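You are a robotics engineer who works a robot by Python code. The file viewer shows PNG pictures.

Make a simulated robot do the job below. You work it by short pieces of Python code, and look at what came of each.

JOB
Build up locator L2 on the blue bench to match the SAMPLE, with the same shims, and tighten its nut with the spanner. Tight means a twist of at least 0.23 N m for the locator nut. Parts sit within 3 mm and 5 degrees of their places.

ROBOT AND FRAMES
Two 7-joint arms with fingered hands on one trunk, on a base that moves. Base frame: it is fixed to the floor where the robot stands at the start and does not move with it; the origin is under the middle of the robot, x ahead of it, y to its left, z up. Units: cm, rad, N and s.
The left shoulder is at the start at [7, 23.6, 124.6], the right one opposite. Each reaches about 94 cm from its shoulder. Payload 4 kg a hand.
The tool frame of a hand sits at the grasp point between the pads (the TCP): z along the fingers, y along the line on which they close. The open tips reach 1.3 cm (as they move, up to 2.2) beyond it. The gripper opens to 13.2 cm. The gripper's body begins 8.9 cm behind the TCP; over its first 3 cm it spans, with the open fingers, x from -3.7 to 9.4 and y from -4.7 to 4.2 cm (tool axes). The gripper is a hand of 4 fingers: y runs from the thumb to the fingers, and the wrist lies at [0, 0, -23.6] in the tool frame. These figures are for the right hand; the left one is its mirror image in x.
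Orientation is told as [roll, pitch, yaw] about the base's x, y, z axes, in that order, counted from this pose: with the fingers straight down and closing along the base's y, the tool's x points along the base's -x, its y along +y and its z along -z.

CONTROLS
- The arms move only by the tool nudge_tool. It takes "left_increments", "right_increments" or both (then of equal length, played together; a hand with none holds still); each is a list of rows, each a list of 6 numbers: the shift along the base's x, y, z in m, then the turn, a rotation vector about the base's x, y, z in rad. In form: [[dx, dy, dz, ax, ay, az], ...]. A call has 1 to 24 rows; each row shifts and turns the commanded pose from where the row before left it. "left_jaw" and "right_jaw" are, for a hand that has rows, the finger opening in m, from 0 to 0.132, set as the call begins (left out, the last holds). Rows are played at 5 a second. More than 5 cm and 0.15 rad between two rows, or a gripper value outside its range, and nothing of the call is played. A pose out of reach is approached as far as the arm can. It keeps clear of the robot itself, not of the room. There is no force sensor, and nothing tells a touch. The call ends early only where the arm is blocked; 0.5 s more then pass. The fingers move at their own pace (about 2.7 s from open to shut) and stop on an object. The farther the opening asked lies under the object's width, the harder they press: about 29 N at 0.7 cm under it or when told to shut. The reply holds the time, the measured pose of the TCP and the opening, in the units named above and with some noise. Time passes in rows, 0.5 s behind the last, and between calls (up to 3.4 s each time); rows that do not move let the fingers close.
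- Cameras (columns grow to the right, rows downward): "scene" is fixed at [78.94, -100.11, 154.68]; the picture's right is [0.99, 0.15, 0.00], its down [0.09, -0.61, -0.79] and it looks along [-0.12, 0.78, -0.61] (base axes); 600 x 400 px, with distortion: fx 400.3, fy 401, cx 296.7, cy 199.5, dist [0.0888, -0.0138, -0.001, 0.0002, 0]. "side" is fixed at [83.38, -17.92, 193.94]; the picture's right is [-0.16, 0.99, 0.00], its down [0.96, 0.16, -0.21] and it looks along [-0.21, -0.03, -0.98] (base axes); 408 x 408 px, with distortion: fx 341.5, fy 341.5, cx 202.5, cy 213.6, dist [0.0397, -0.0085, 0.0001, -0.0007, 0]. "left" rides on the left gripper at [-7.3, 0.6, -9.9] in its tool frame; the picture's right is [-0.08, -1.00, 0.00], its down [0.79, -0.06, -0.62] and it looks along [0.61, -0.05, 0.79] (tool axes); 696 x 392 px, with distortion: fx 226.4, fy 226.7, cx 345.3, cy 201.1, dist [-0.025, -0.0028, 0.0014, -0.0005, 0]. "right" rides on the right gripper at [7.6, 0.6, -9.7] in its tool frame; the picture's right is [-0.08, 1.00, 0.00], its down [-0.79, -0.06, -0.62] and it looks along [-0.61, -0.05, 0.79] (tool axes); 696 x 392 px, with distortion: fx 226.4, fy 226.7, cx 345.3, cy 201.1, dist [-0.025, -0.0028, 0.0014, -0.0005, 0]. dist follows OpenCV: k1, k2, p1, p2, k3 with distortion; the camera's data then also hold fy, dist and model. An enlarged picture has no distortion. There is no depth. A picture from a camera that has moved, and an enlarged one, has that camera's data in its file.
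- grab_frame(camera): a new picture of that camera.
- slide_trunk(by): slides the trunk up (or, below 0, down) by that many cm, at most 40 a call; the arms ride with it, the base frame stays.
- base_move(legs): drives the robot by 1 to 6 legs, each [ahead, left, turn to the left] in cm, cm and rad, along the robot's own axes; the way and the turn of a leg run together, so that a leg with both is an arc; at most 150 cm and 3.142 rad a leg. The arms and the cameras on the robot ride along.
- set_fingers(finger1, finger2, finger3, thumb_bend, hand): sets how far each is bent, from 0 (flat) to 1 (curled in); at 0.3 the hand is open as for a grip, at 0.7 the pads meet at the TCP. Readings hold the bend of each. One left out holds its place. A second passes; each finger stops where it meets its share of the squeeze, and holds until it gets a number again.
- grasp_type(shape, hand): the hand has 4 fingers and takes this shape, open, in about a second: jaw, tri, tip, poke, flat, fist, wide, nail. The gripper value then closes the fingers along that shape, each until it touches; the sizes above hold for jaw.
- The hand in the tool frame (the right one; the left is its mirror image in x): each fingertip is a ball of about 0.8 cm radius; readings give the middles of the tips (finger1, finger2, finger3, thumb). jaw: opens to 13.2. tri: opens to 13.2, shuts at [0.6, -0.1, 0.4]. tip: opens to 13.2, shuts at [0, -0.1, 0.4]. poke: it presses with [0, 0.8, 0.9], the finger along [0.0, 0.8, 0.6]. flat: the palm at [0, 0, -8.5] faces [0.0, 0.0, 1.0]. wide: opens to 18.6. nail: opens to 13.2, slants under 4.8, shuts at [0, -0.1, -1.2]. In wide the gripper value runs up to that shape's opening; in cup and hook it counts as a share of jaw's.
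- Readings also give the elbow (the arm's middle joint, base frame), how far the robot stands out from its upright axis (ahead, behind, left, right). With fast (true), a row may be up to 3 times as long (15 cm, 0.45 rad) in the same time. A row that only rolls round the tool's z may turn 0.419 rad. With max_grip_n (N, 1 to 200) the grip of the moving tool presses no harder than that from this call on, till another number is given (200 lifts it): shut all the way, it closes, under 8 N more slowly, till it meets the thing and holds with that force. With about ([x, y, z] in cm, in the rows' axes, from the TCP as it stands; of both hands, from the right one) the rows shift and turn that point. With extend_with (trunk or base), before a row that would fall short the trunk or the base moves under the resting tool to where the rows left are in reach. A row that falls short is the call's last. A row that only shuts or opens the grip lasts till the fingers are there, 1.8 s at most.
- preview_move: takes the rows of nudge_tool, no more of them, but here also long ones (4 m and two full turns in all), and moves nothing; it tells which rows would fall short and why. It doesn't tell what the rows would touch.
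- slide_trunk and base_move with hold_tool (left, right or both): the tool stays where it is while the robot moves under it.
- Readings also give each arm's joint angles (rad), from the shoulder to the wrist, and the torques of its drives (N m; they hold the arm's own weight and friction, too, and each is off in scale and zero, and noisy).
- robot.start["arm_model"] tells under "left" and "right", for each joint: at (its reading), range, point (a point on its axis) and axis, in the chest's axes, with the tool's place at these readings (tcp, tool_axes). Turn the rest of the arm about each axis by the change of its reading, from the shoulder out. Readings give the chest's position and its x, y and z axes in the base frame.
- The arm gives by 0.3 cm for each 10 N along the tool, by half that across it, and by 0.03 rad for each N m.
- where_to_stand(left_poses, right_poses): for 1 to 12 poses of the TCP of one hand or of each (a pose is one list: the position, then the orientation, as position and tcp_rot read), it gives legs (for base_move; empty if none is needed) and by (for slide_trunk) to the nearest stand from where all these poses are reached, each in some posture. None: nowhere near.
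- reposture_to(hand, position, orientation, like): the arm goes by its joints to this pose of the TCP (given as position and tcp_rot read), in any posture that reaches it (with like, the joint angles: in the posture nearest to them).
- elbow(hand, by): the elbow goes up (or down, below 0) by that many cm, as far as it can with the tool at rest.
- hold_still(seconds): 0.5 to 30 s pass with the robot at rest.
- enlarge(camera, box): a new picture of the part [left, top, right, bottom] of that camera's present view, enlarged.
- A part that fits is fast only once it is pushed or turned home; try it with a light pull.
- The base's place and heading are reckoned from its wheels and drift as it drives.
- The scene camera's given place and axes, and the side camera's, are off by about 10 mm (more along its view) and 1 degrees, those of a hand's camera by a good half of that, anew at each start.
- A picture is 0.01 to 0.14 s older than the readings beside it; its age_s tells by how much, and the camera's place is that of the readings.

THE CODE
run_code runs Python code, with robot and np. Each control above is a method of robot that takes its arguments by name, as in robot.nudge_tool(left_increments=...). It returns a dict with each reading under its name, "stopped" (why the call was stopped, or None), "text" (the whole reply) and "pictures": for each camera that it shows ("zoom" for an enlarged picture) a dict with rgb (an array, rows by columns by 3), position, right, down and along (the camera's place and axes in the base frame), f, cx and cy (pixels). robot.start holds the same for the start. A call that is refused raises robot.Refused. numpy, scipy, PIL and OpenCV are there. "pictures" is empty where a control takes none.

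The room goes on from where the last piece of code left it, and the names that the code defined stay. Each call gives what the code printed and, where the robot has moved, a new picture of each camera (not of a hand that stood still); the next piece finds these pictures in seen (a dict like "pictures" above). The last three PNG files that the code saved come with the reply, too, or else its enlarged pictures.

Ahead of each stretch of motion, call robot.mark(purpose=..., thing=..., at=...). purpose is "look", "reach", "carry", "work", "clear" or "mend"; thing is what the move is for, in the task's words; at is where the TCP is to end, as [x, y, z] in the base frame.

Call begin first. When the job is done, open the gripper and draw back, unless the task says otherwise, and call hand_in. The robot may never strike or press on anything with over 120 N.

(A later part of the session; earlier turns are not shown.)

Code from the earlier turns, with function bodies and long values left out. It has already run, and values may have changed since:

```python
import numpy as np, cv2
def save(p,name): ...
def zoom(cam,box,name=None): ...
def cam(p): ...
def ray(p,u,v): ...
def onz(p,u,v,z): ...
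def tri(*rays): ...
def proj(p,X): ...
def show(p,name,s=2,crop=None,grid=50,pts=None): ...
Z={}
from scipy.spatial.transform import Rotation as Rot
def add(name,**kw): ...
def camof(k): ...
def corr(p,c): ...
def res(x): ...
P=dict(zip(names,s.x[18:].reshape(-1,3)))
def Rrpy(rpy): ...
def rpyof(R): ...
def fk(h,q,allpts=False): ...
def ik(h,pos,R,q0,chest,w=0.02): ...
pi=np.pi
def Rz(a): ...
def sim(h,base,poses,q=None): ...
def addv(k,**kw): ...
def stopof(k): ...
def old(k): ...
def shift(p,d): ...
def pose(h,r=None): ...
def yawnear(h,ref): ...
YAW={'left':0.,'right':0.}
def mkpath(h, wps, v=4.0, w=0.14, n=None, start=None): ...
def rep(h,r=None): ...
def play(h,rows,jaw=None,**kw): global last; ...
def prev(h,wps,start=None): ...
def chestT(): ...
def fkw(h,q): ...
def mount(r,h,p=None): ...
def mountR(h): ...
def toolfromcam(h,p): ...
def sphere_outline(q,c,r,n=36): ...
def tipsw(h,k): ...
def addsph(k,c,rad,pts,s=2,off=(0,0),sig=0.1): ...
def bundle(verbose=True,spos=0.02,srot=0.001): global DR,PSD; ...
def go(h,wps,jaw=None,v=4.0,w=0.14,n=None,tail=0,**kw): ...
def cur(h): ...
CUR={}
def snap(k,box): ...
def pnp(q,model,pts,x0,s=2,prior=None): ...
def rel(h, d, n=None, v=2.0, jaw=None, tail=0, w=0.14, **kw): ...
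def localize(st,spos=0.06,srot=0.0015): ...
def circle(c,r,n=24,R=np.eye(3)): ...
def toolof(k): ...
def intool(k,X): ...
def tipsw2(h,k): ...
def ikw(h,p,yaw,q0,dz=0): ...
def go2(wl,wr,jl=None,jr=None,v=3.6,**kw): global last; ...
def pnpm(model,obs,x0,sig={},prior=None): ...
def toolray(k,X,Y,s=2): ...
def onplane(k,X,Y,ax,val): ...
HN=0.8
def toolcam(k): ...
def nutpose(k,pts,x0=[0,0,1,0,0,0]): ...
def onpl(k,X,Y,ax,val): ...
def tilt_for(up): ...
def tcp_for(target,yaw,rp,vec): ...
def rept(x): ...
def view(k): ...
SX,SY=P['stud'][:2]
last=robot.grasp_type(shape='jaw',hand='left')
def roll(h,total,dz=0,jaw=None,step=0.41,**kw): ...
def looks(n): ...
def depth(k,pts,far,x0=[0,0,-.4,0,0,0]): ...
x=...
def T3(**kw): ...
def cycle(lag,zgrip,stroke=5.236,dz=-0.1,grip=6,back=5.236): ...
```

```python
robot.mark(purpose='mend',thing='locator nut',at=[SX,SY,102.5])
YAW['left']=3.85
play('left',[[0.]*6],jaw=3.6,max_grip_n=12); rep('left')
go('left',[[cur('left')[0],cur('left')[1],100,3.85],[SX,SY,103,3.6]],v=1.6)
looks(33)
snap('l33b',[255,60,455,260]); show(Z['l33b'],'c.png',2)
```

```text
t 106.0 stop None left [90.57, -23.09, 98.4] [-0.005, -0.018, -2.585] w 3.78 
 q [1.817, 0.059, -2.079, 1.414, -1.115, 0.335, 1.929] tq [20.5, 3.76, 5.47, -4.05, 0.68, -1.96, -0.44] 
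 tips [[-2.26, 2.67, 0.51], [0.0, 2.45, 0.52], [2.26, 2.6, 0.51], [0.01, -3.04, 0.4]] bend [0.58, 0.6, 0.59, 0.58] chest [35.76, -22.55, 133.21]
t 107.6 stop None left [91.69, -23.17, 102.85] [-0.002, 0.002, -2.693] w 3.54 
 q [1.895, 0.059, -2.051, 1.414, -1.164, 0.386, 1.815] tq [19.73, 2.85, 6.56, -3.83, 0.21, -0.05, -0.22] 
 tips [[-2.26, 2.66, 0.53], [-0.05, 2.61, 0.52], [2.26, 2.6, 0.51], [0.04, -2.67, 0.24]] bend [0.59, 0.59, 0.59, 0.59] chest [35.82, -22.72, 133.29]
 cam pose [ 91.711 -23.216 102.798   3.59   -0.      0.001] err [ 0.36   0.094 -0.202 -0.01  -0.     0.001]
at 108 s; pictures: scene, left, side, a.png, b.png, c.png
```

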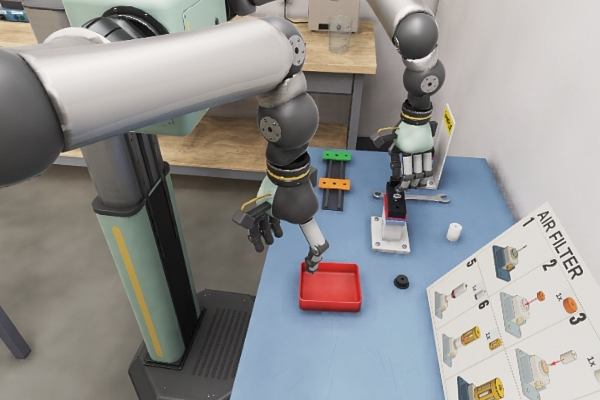

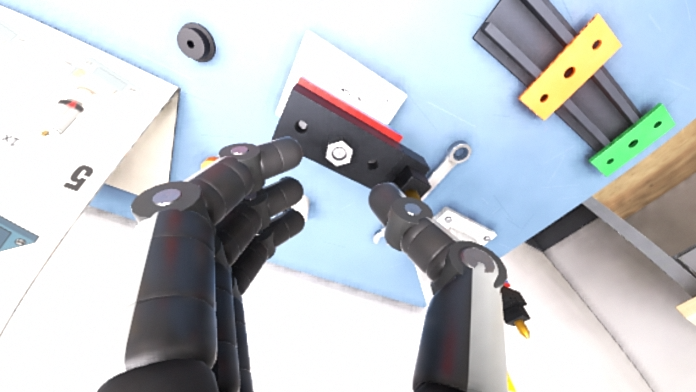

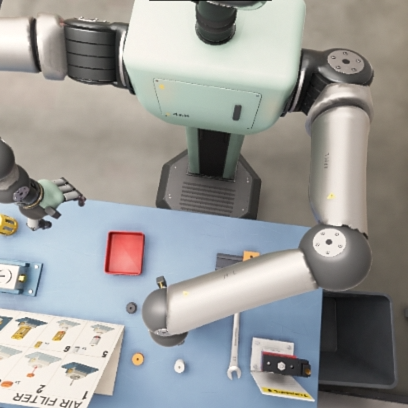

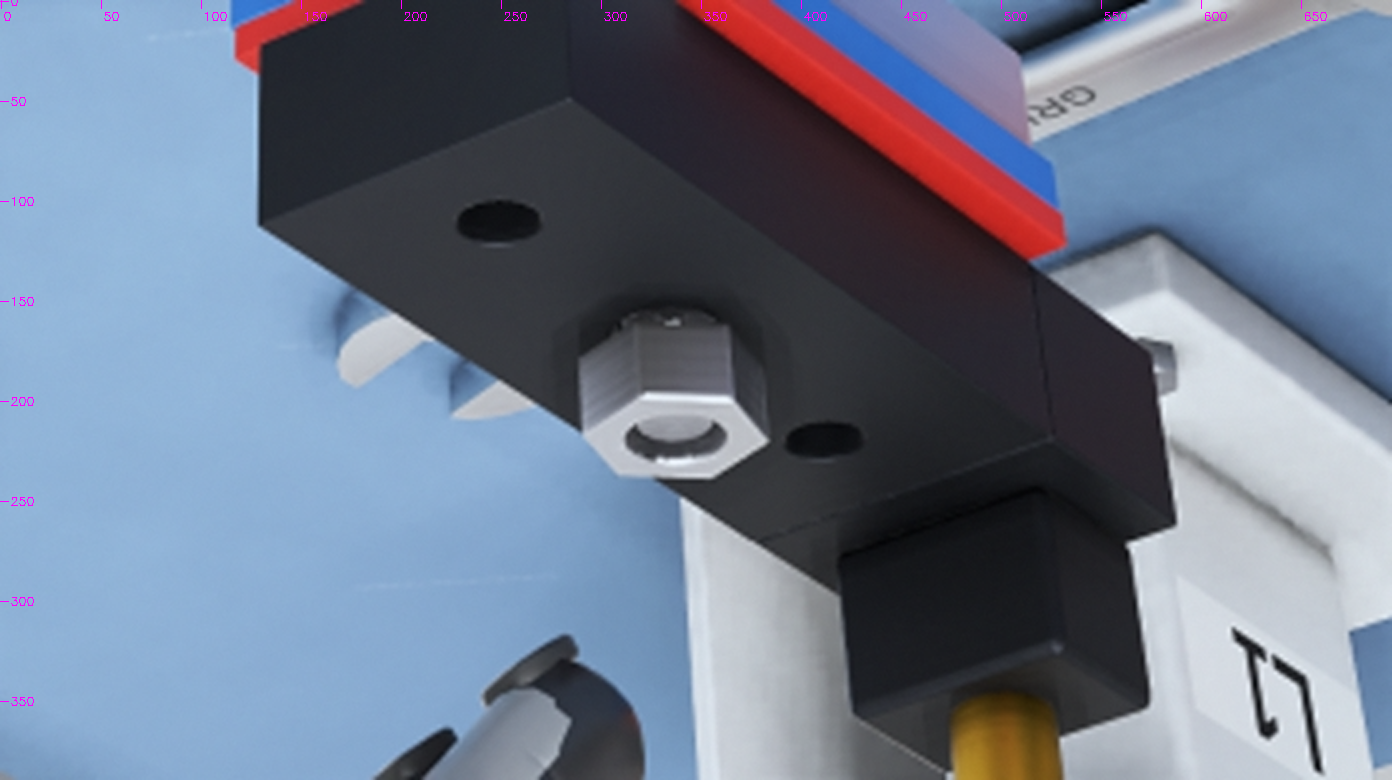

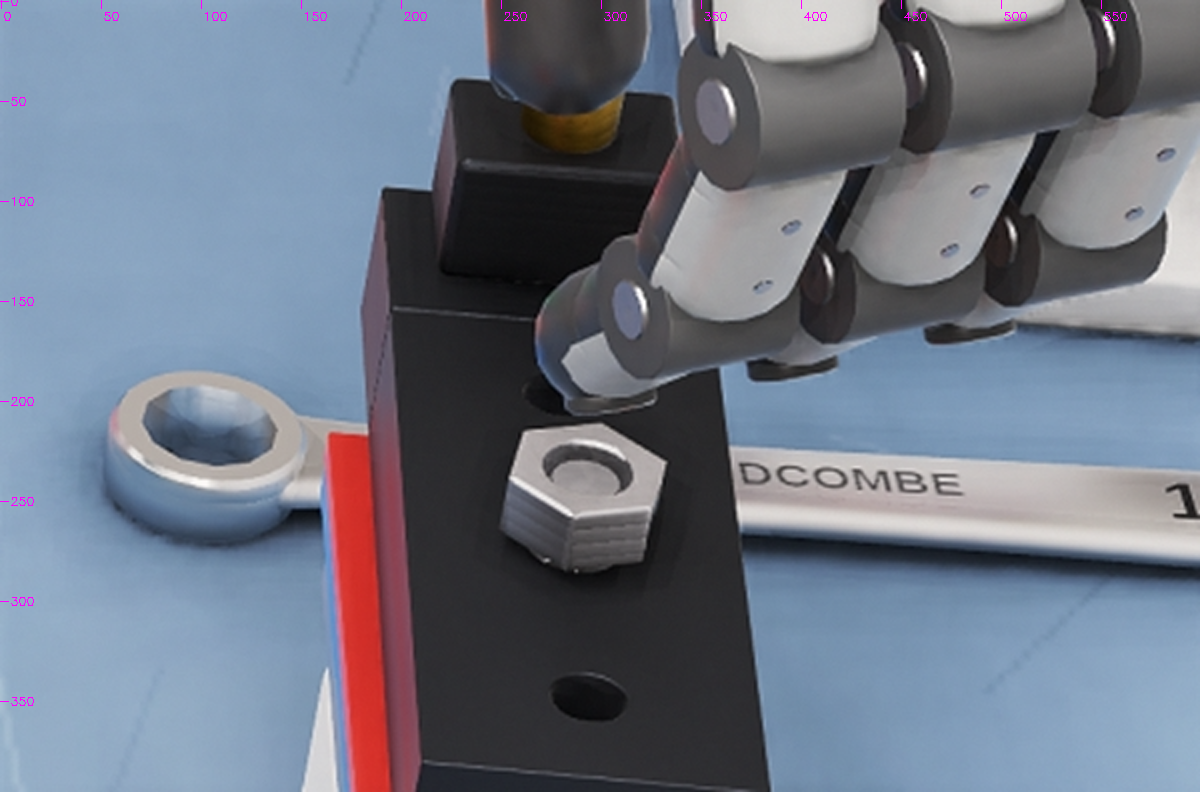

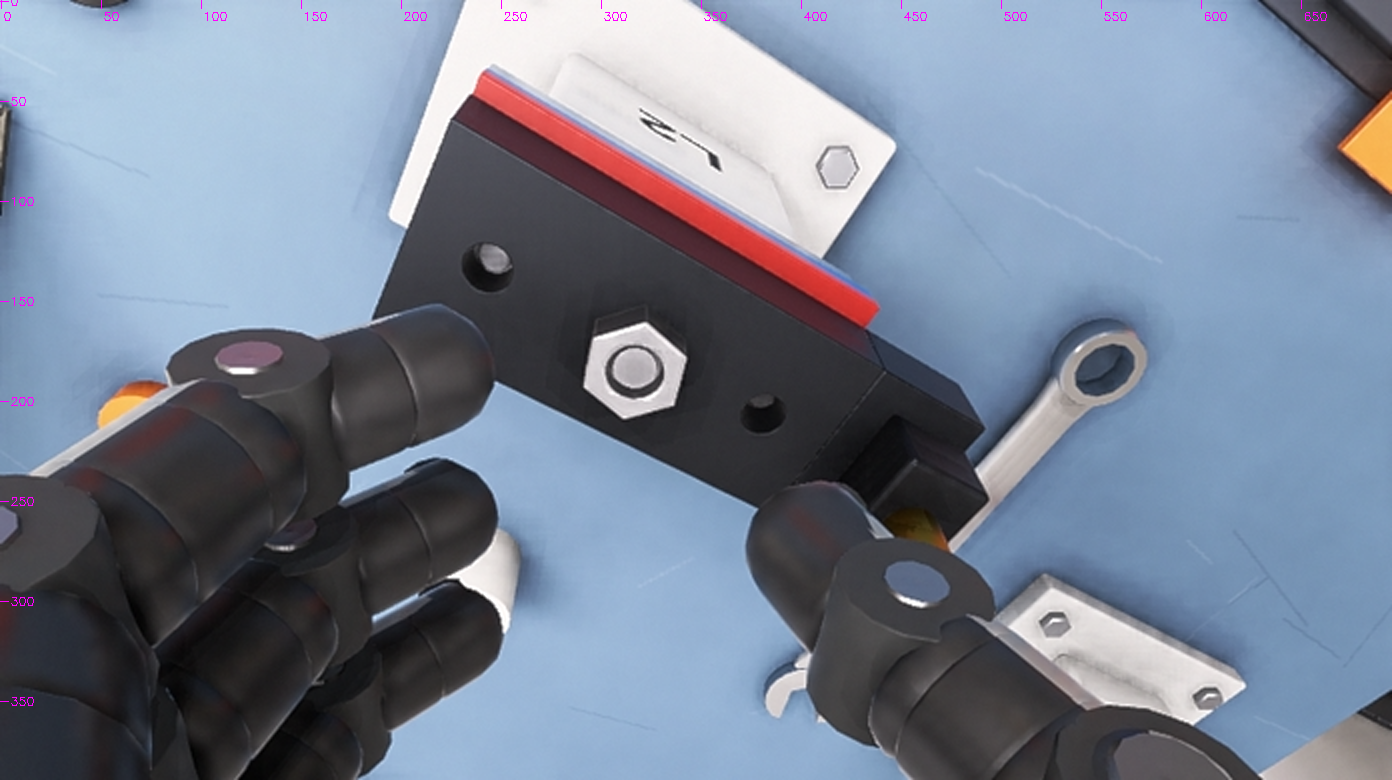

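```python
addv('l33b',b01=(838,168),dA=(493,259),stud=(635,367),ring=(1105,364),Sb00=(1057,626),Sb01=(1212,700))
localize('l33',spos=0.3,srot=0.003)
T,R=toolof('l33b'); print('true tool',T,rpyof(R),'read',CUR['l33b'])
def hexaz(k,pts,z):
    q=view(k); W=np.array([onz(q,X/2-.25,Y/2-.25,z) for X,Y in pts]); d=W-W.mean(0); a=np.arctan2(d[:,1],d[:,0])
    m=np.angle(np.exp(6j*a).mean())/6; print(' centre',W.mean(0),'r',np.linalg.norm(d,axis=1).mean(),'corner az',m,np.degrees(m)); return m
az=hexaz('l33b',[(644,322),(686,354),(676,402),(625,419),(584,386),(594,337)],97.97)
hexaz('sc33',[(601,423),(667,464),(649,509),(573,513),(506,476),(522,430)],97.97)
print([az+k*pi/3 for k in range(5)])
```

```text
loc l33 [-0.003 -0.044 -0.097 -0.001 -0.     0.002] res [-0.478 -0.148  0.402 -1.434 -0.486  0.698  0.24   2.73   0.546 -0.633  0.067 -1.038]
true tool [ 91.637 -23.263 102.852] [-0.002  0.002 -2.695] read [ 91.711 -23.216 102.798   3.59   -0.      0.001]
 centre [ 91.328 -23.308  97.97 ] r 0.9800654528233103 corner az 0.3362863731217911 19.267789887640276
 centre [ 91.338 -23.135  97.97 ] r 0.9764212149735024 corner az 0.2918930627672097 16.724240565708346
[np.float64(0.3362863731217911), np.float64(1.3834839243183887), np.float64(2.4306814755149864), np.float64(3.477879026711584), np.float64(4.525076577908182)]
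at 108 s; pictures: none, as the robot has not moved
```

```python
robot.mark(purpose='work',thing='locator nut',at=[SX,SY,97.25])
last=robot.grasp_type(shape='nail',hand='left')
LEAN=Rot.from_rotvec([0.11,0.003,0]).as_matrix(); UP=LEAN[:,2]
def leanpose(p,yaw):
    e=rpyof(LEAN@Rrpy([0,0,yaw])); y=e[2]+2*pi*round((yaw-e[2])/(2*pi)); return [*p,y,e[0],e[1]]
TX,TY=SX+0.04,SY+0.06
go('left',[leanpose([TX,TY,99.6],4.52)],jaw=2.7,n=11,max_grip_n=8)
go('left',[leanpose([TX,TY,97.27],4.52)],v=1.0)
looks(34)
```

```text
t 111.2 stop None left [91.38, -23.26, 99.76] [-0.029, 0.111, -1.762] w 2.82 
 q [1.799, -0.038, -2.035, 1.29, -1.288, 0.325, 2.697] tq [18.85, 4.3, 5.77, -3.05, -0.02, -0.16, -0.16] 
 tips [[-2.32, 10.19, -1.18], [0.03, 2.03, -1.09], [2.29, 10.26, -1.3], [-0.03, -2.61, -1.23]] bend [0.02, 0.68, 0.0, 0.5] chest [35.85, -22.67, 133.42]
 cam pose [ 91.374 -23.338  99.761   4.52   -0.027   0.111] err [-0.018 -0.088  0.161  0.001 -0.003  0.003]
t 112.5 stop None left [91.33, -23.19, 97.23] [-0.029, 0.111, -1.764] w 2.71 
 q [1.752, -0.045, -2.053, 1.271, -1.264, 0.29, 2.693] tq [19.77, 2.26, 6.43, -2.86, -0.08, -0.11, -0.19] 
 tips [[-2.31, 10.14, -0.93], [0.03, 2.23, -1.08], [2.25, 10.19, -1.21], [0.03, -2.28, -1.3]] bend [0.02, 0.67, 0.01, 0.5] chest [35.86, -22.65, 133.42]
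 cam pose [ 91.307 -23.226  97.238   4.518  -0.027   0.11 ] err [-0.085  0.024 -0.032 -0.001 -0.003  0.003]
at 112 s; pictures: scene, left, side, a.png, b.png, c.png
```

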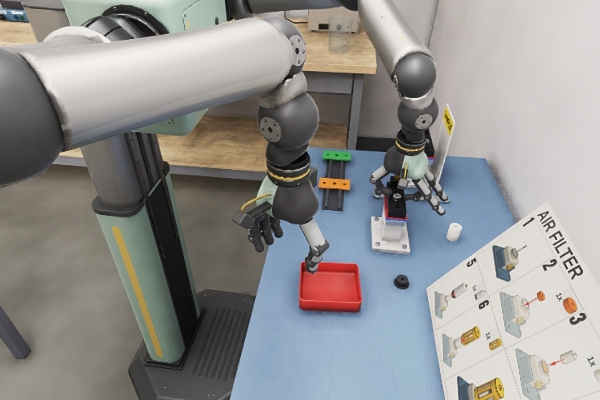

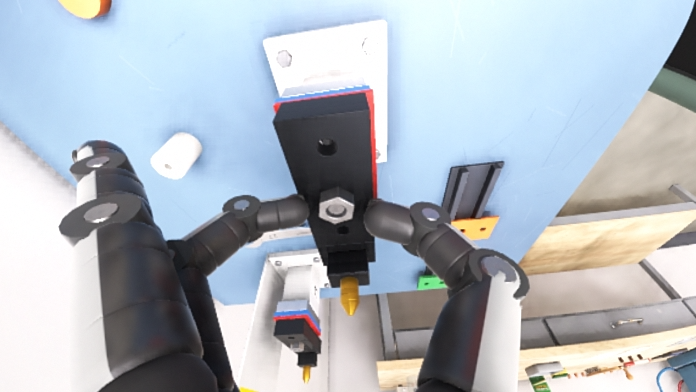

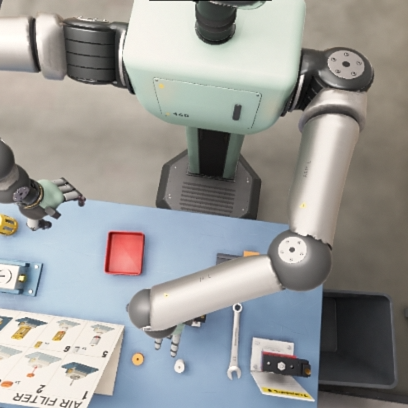

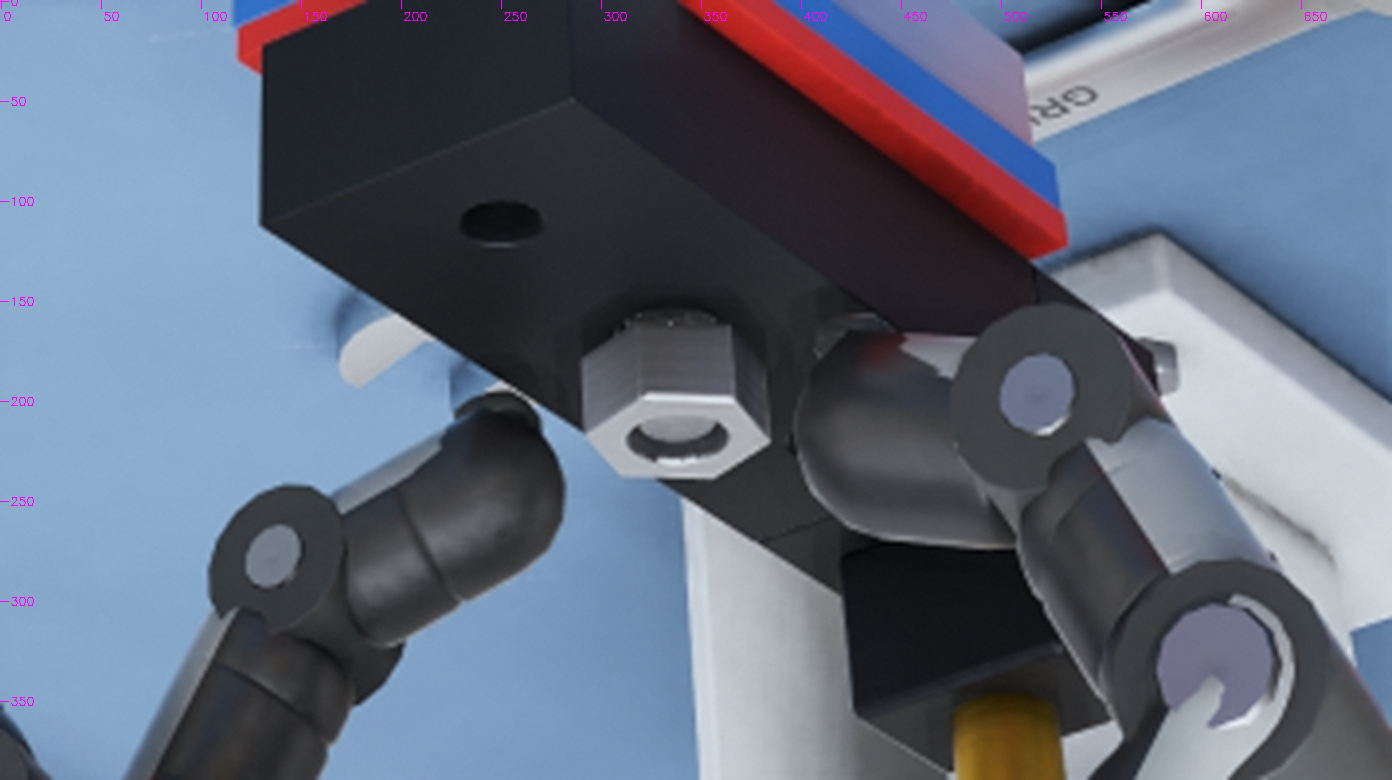

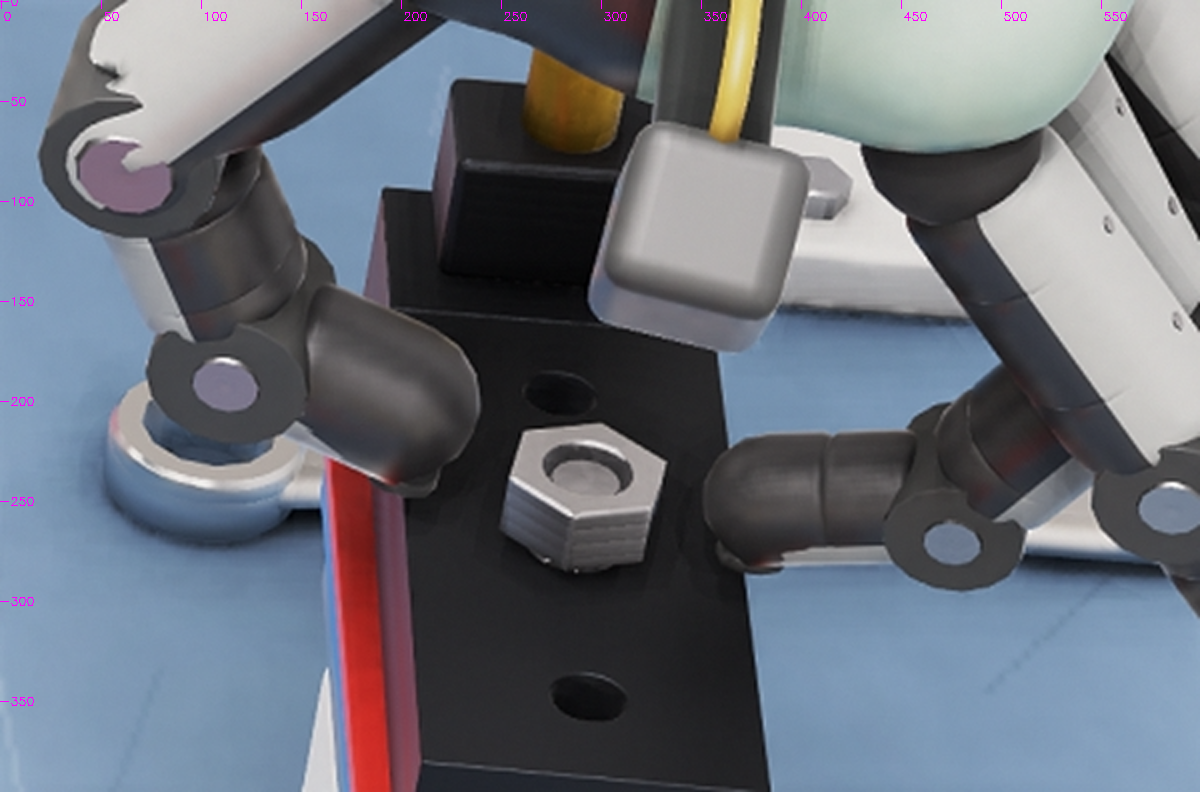

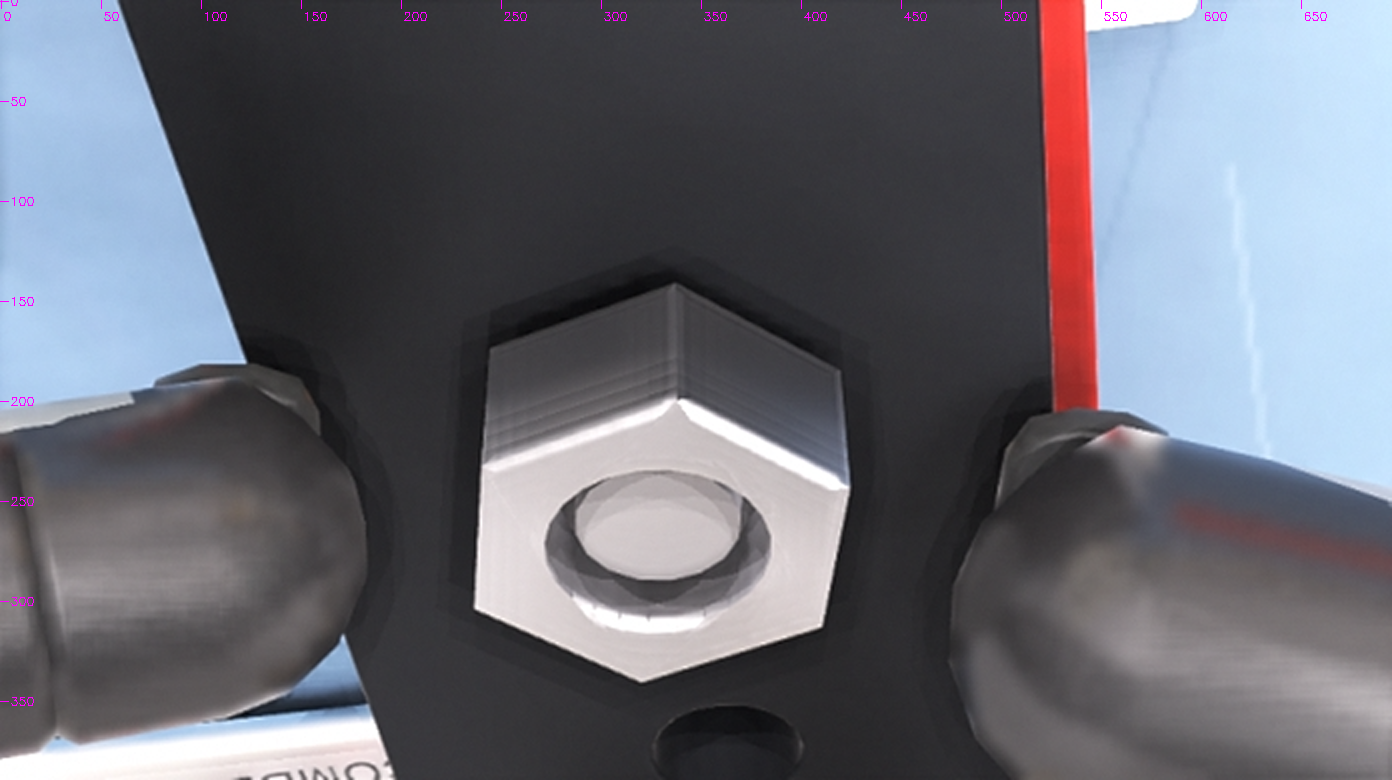

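```python
x=depth('l34a',dict(t0=(679,398),t1=(482,466),t2=(474,608),t3=(641,683),t4=(823,627),t5=(849,488),b0=(675,283),b1=(490,349),b5=(840,370),c=(658,546)),580,[0,0,.7,0,-.1,0])
def gripped():
    t=last['left_fingertips']; ok=t[1][1]<1.55 and t[3][1]>-1.85; print('tips',t,'ok',ok); return ok
play('left',[[0.]*6],jaw=0.6,max_grip_n=7); ok=gripped()
def lroll(total,dz=0,step=0.40):
    c=cur('left'); up=-Rrpy([c[4],c[5],c[3]])[:,2]; up=(up+UP)/2; up/=np.linalg.norm(up)
    n=int(np.ceil(abs(total)/step+0.9)); w=np.ones(n); w[0]=w[-1]=0.55; w=w/w.sum()
    return [[0,0,float(dz*x/100),*[float(a) for a in up*total*x]] for x in w]
if ok:
    play('left',lroll(0.75-4.52,dz=-0.08)); YAW['left']=0.75; rep('left'); print(cur('left'))
looks(35)
```

```text
pnp [-0.035  0.001  0.843  0.032 -0.099 -0.026] sd [0.018 0.002 0.022 0.005 0.005 0.004] maxres px 1.4672428947001206
  up [-0.099 -0.029  0.995] bottom [0.045 0.024 0.047]
  stud top below nut top 0.18607201153534514 on by 0.6139279884646549 nut top z 98.08098915759987 corner azimuth 4.492220189920755
tips [[-2.22, 9.32, -0.38], [-0.02, 1.3, -1.1], [2.27, 9.58, -0.65], [-0.01, -1.66, -1.4]] ok True
t 116.5 stop None left [91.35, -23.09, 97.22] [0.084, -0.074, 0.747] w 1.23 
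 q [1.859, -0.093, -2.227, 1.332, -1.079, 0.419, -0.969] tq [18.51, 4.39, 4.78, -3.32, -0.4, -0.1, -0.26] 
 tips [[-2.34, 7.75, 0.35], [-0.02, 1.3, -1.1], [2.28, 7.81, 0.39], [-0.01, -1.66, -1.4]] bend [0.26, 0.72, 0.26, 0.55] chest [35.87, -22.65, 133.38]
[ 91.348 -23.162  97.257   0.746   0.086  -0.074]
at 116 s; pictures: scene, left, side, a.png, b.png, c.png
```

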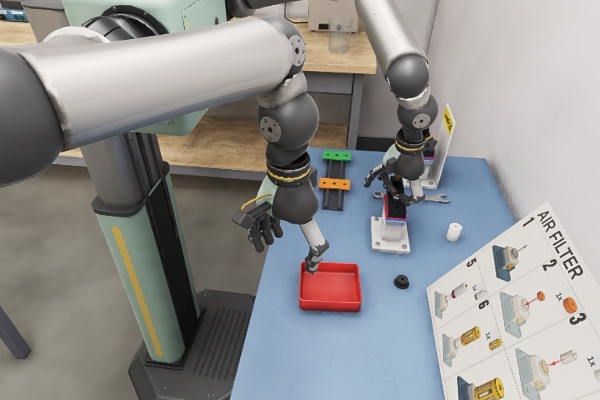

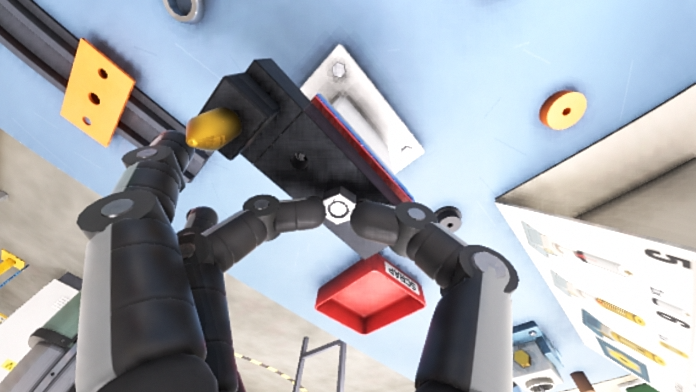

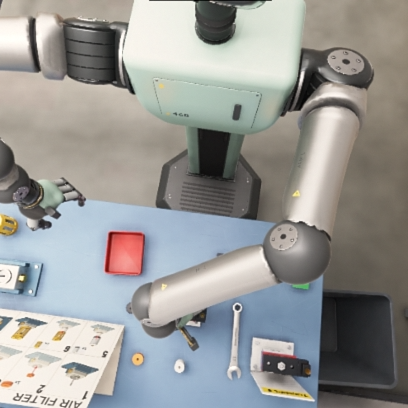

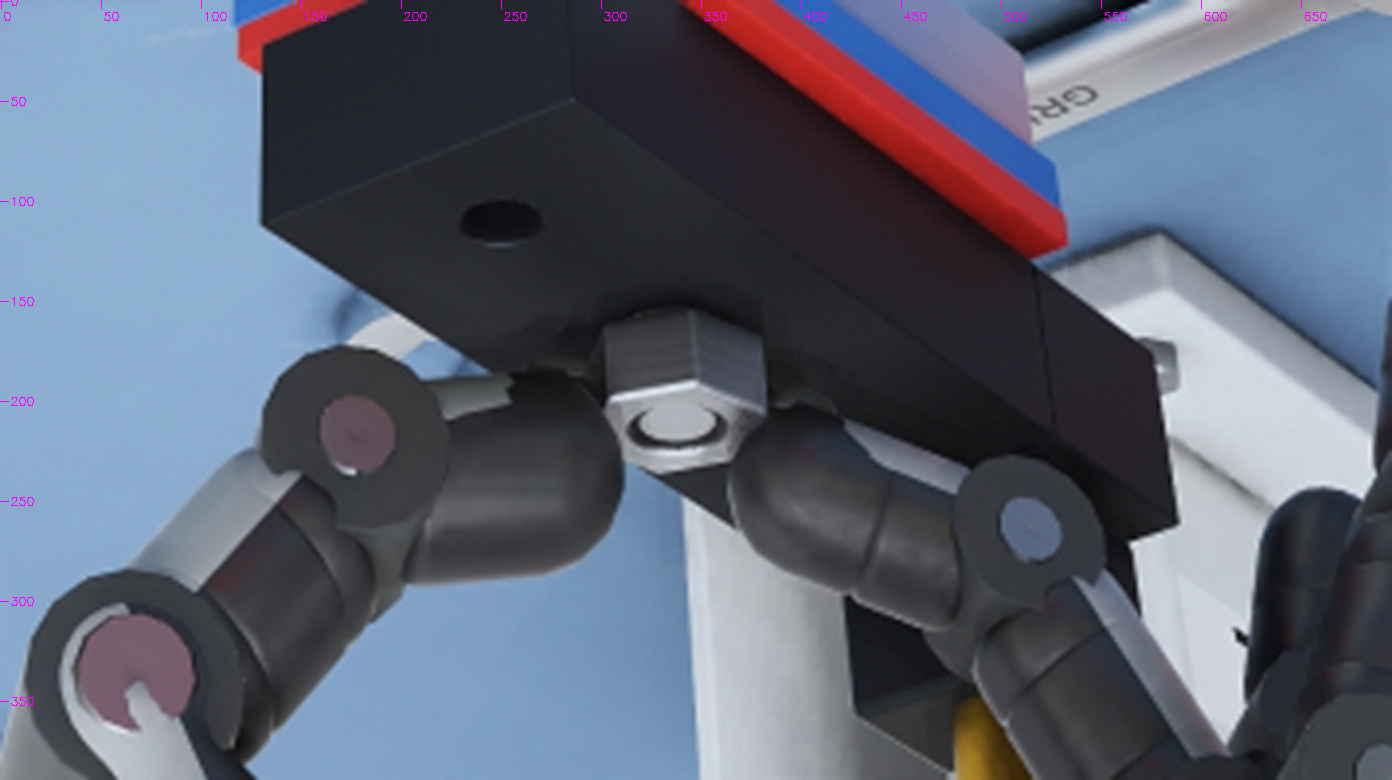

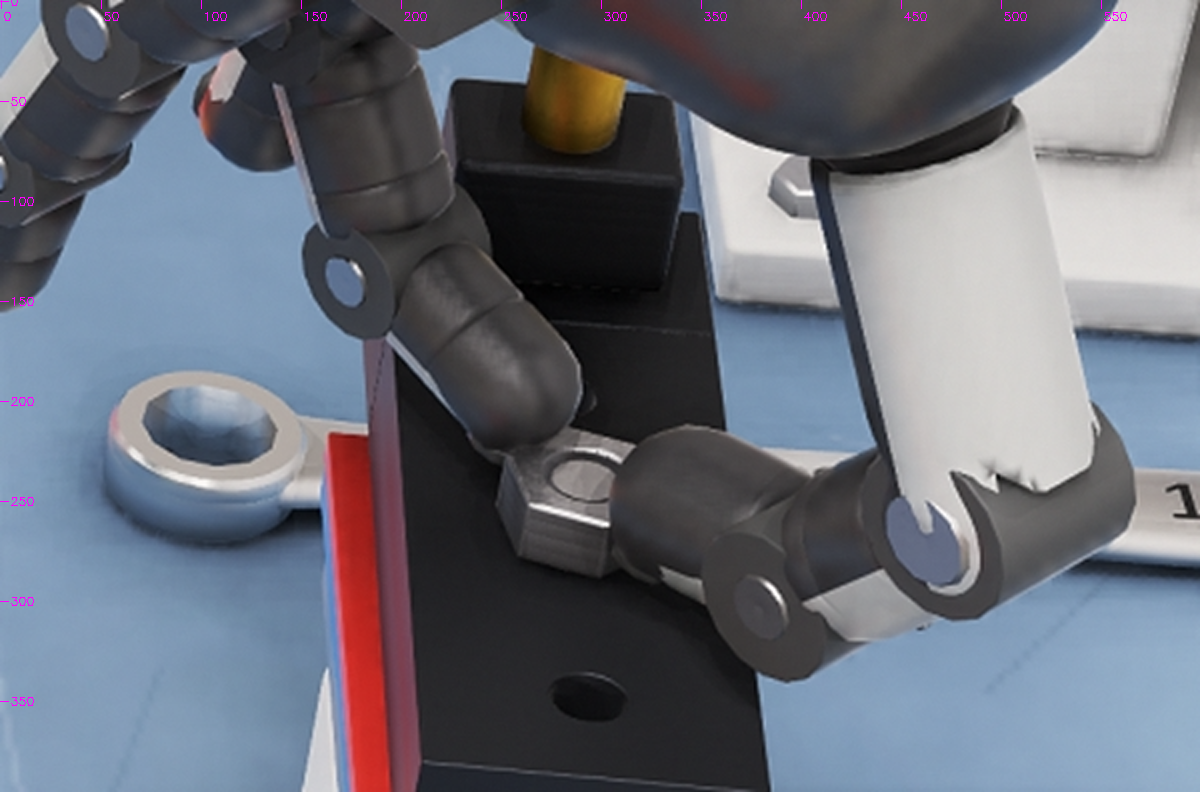

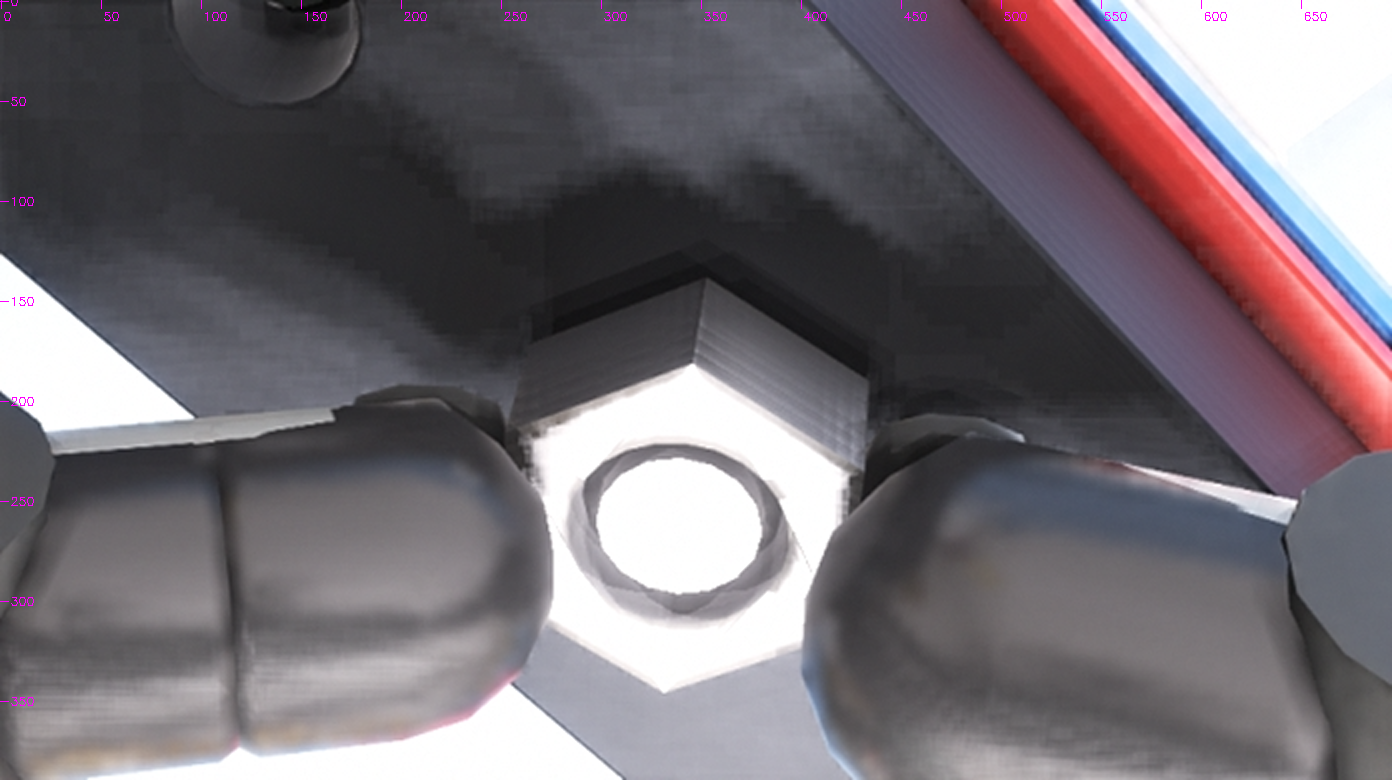

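```python
x=depth('l35a',dict(t0=(694,364),t1=(512,428),t3=(665,692),t5=(866,476),b0=(707,279),b1=(527,343),b5=(869,378),c=(679,532)),593,[0,0,.7,0,.1,0])
def ncycle(back,stroke,zg,dz):
    c=cur('left'); down=(zg-c[2]-0.9)/100
    play('left',[[0,0,0.001,0,0,0],[0,0,0.008,0,0,0]]+lroll(back-.2)+[[0,0,down*.7,*[float(a) for a in UP*.14]],[0,0,down*.3,*[float(a) for a in UP*.06]]],jaw=2.7)
    YAW['left']+=back; print('back',cur('left'),last['stopped'])
    if last['stopped']: return False
    play('left',[[0.]*6],jaw=0.6,max_grip_n=7)
    if not gripped(): return False
    play('left',lroll(-stroke,dz=dz)); YAW['left']-=stroke; rep('left'); print(cur('left')); return True
ncycle(pi+x[5],3.08,97.22,-0.05)
looks(36)
```

```text
pnp [-0.111 -0.1    0.641 -0.075  0.07  -0.01 ] sd [0.021 0.003 0.027 0.006 0.006 0.004] maxres px 2.3554675922366926
  up [0.071 0.074 0.995] bottom [-0.168 -0.16  -0.155]
  stud top below nut top 0.08600505375673206 on by 0.713994946243268 nut top z 97.89755880316768 corner azimuth 0.735982690775775
back [ 91.354 -23.306  97.113   3.883  -0.082   0.073] None
tips [[-2.31, 9.51, -0.53], [0.07, 1.43, -1.33], [2.38, 9.22, -0.37], [0.01, -1.6, -1.42]] ok True
t 123.1 stop None left [91.42, -23.22, 97.14] [0.081, -0.079, 0.799] w 1.32 
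 q [1.869, -0.106, -2.26, 1.337, -1.04, 0.435, -0.895] tq [17.16, 4.09, 4.21, -2.33, -0.45, 0.32, -0.17] 
 tips [[-2.3, 7.72, 0.24], [0.02, 1.32, -1.12], [2.31, 7.74, 0.48], [0.06, -1.6, -1.29]] bend [0.26, 0.72, 0.27, 0.56] chest [35.95, -22.73, 133.74]
[ 91.387 -23.228  97.198   0.798   0.081  -0.079]
at 123 s; pictures: scene, side, a.png, b.png, c.png
```

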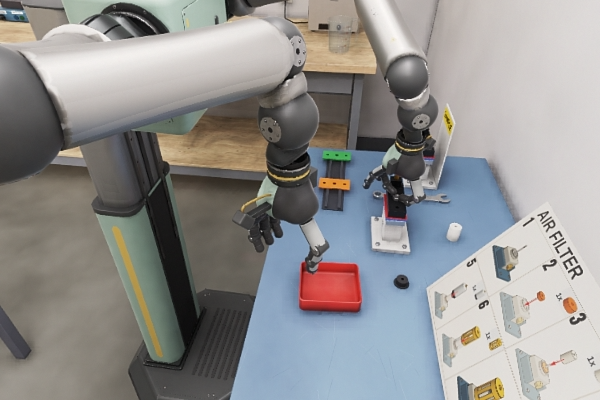

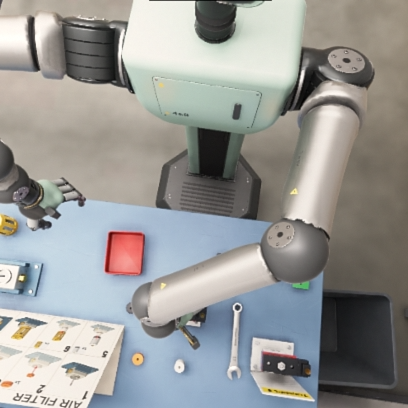

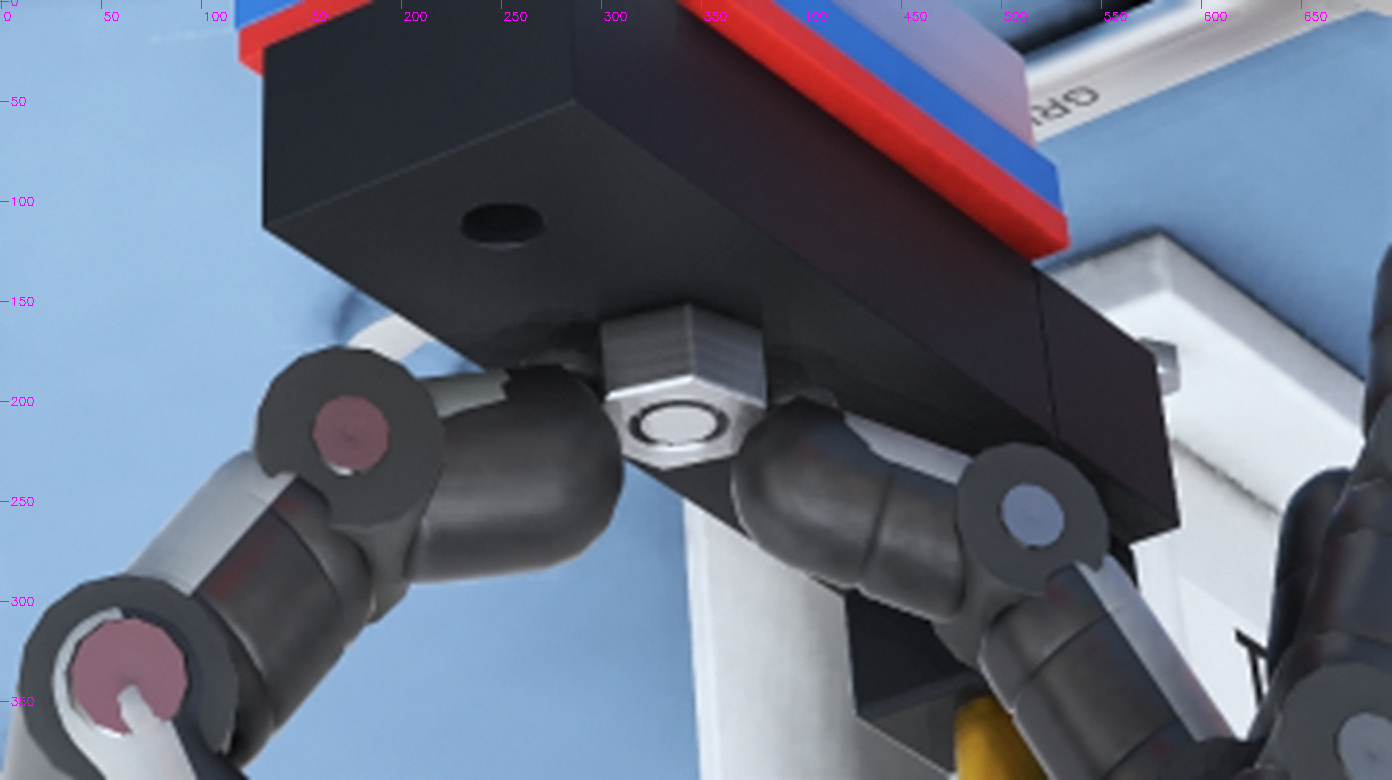

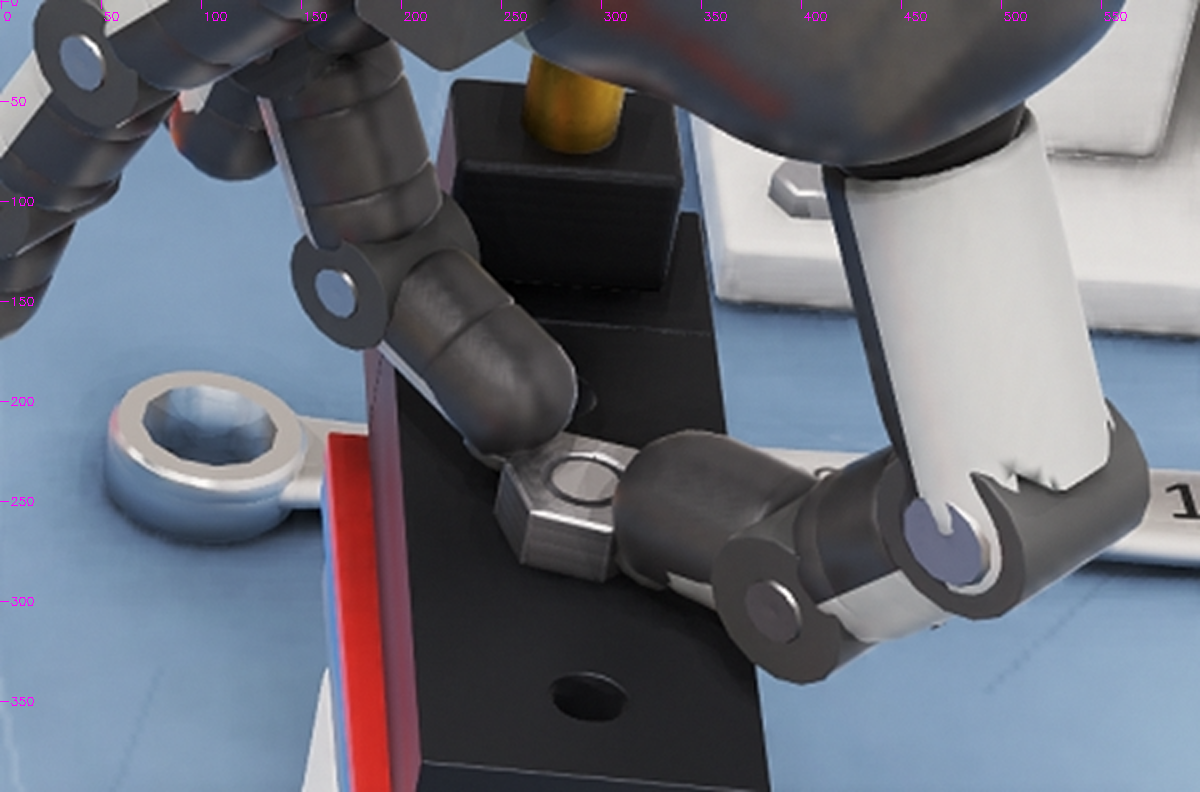

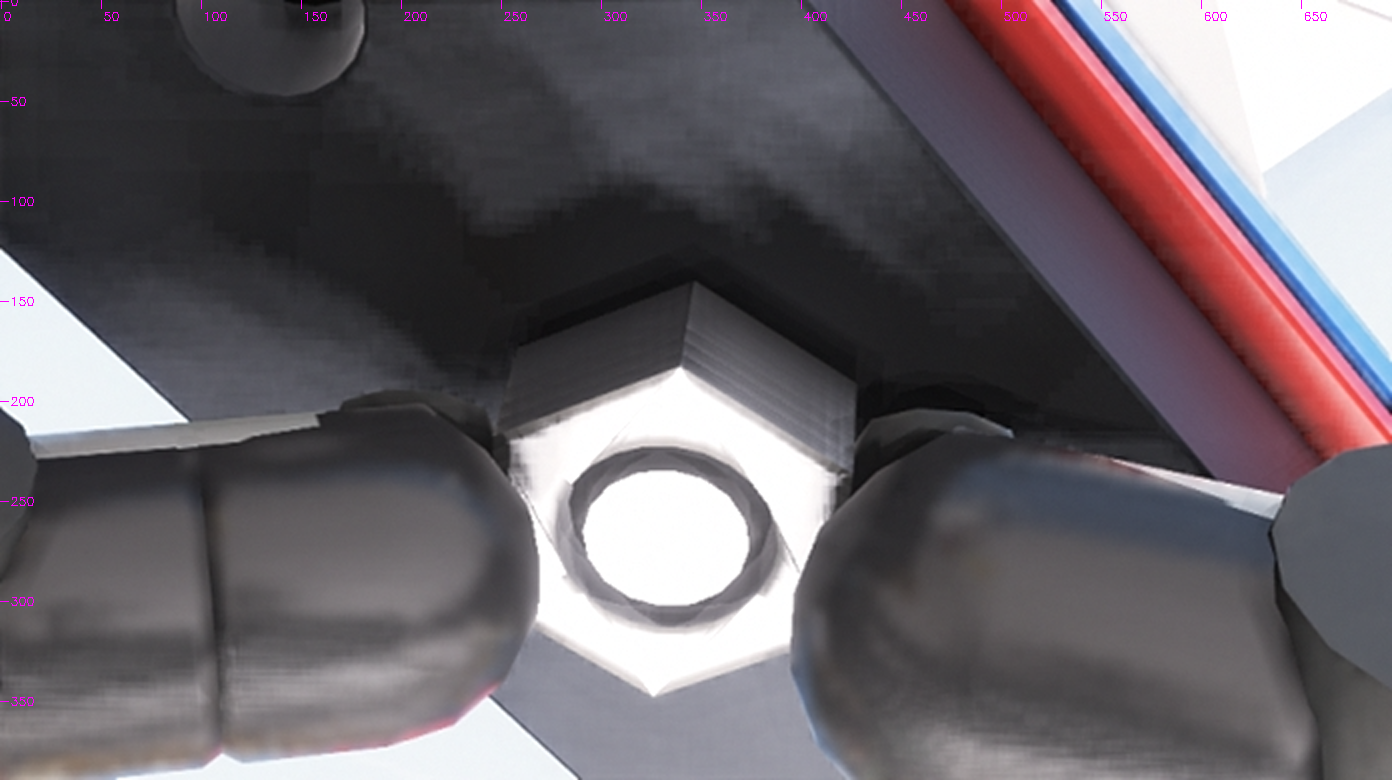

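```python
x=depth('l36a',dict(t0=(681,366),t1=(497,431),t3=(654,696),t5=(854,478),b0=(695,281),b1=(514,346),b5=(857,380),c=(667,535)),606,[0,0,.7,0,.1,0])
Z['sc_sn']=zoom('scene',[402,121,442,148]); show(Z['sc_sn'],'a.png',4,crop=(170,100,430,280),grid=20)
show(Z['l5d'],'b.png',8,crop=(300,235,390,305),grid=10)
show(Z['l23b'],'c.png',1)
```

```text
pnp [-0.09  -0.04   0.693 -0.074  0.074 -0.007] sd [0.021 0.003 0.027 0.006 0.006 0.004] maxres px 2.297182665065918
  up [0.074 0.073 0.995] bottom [-0.149 -0.099 -0.102]
  stud top below nut top 0.009288456986191608 on by 0.7907115430138084 nut top z 97.89104145335084 corner azimuth 0.7909282234712937
at 123 s; pictures: a.png, b.png, c.png
```

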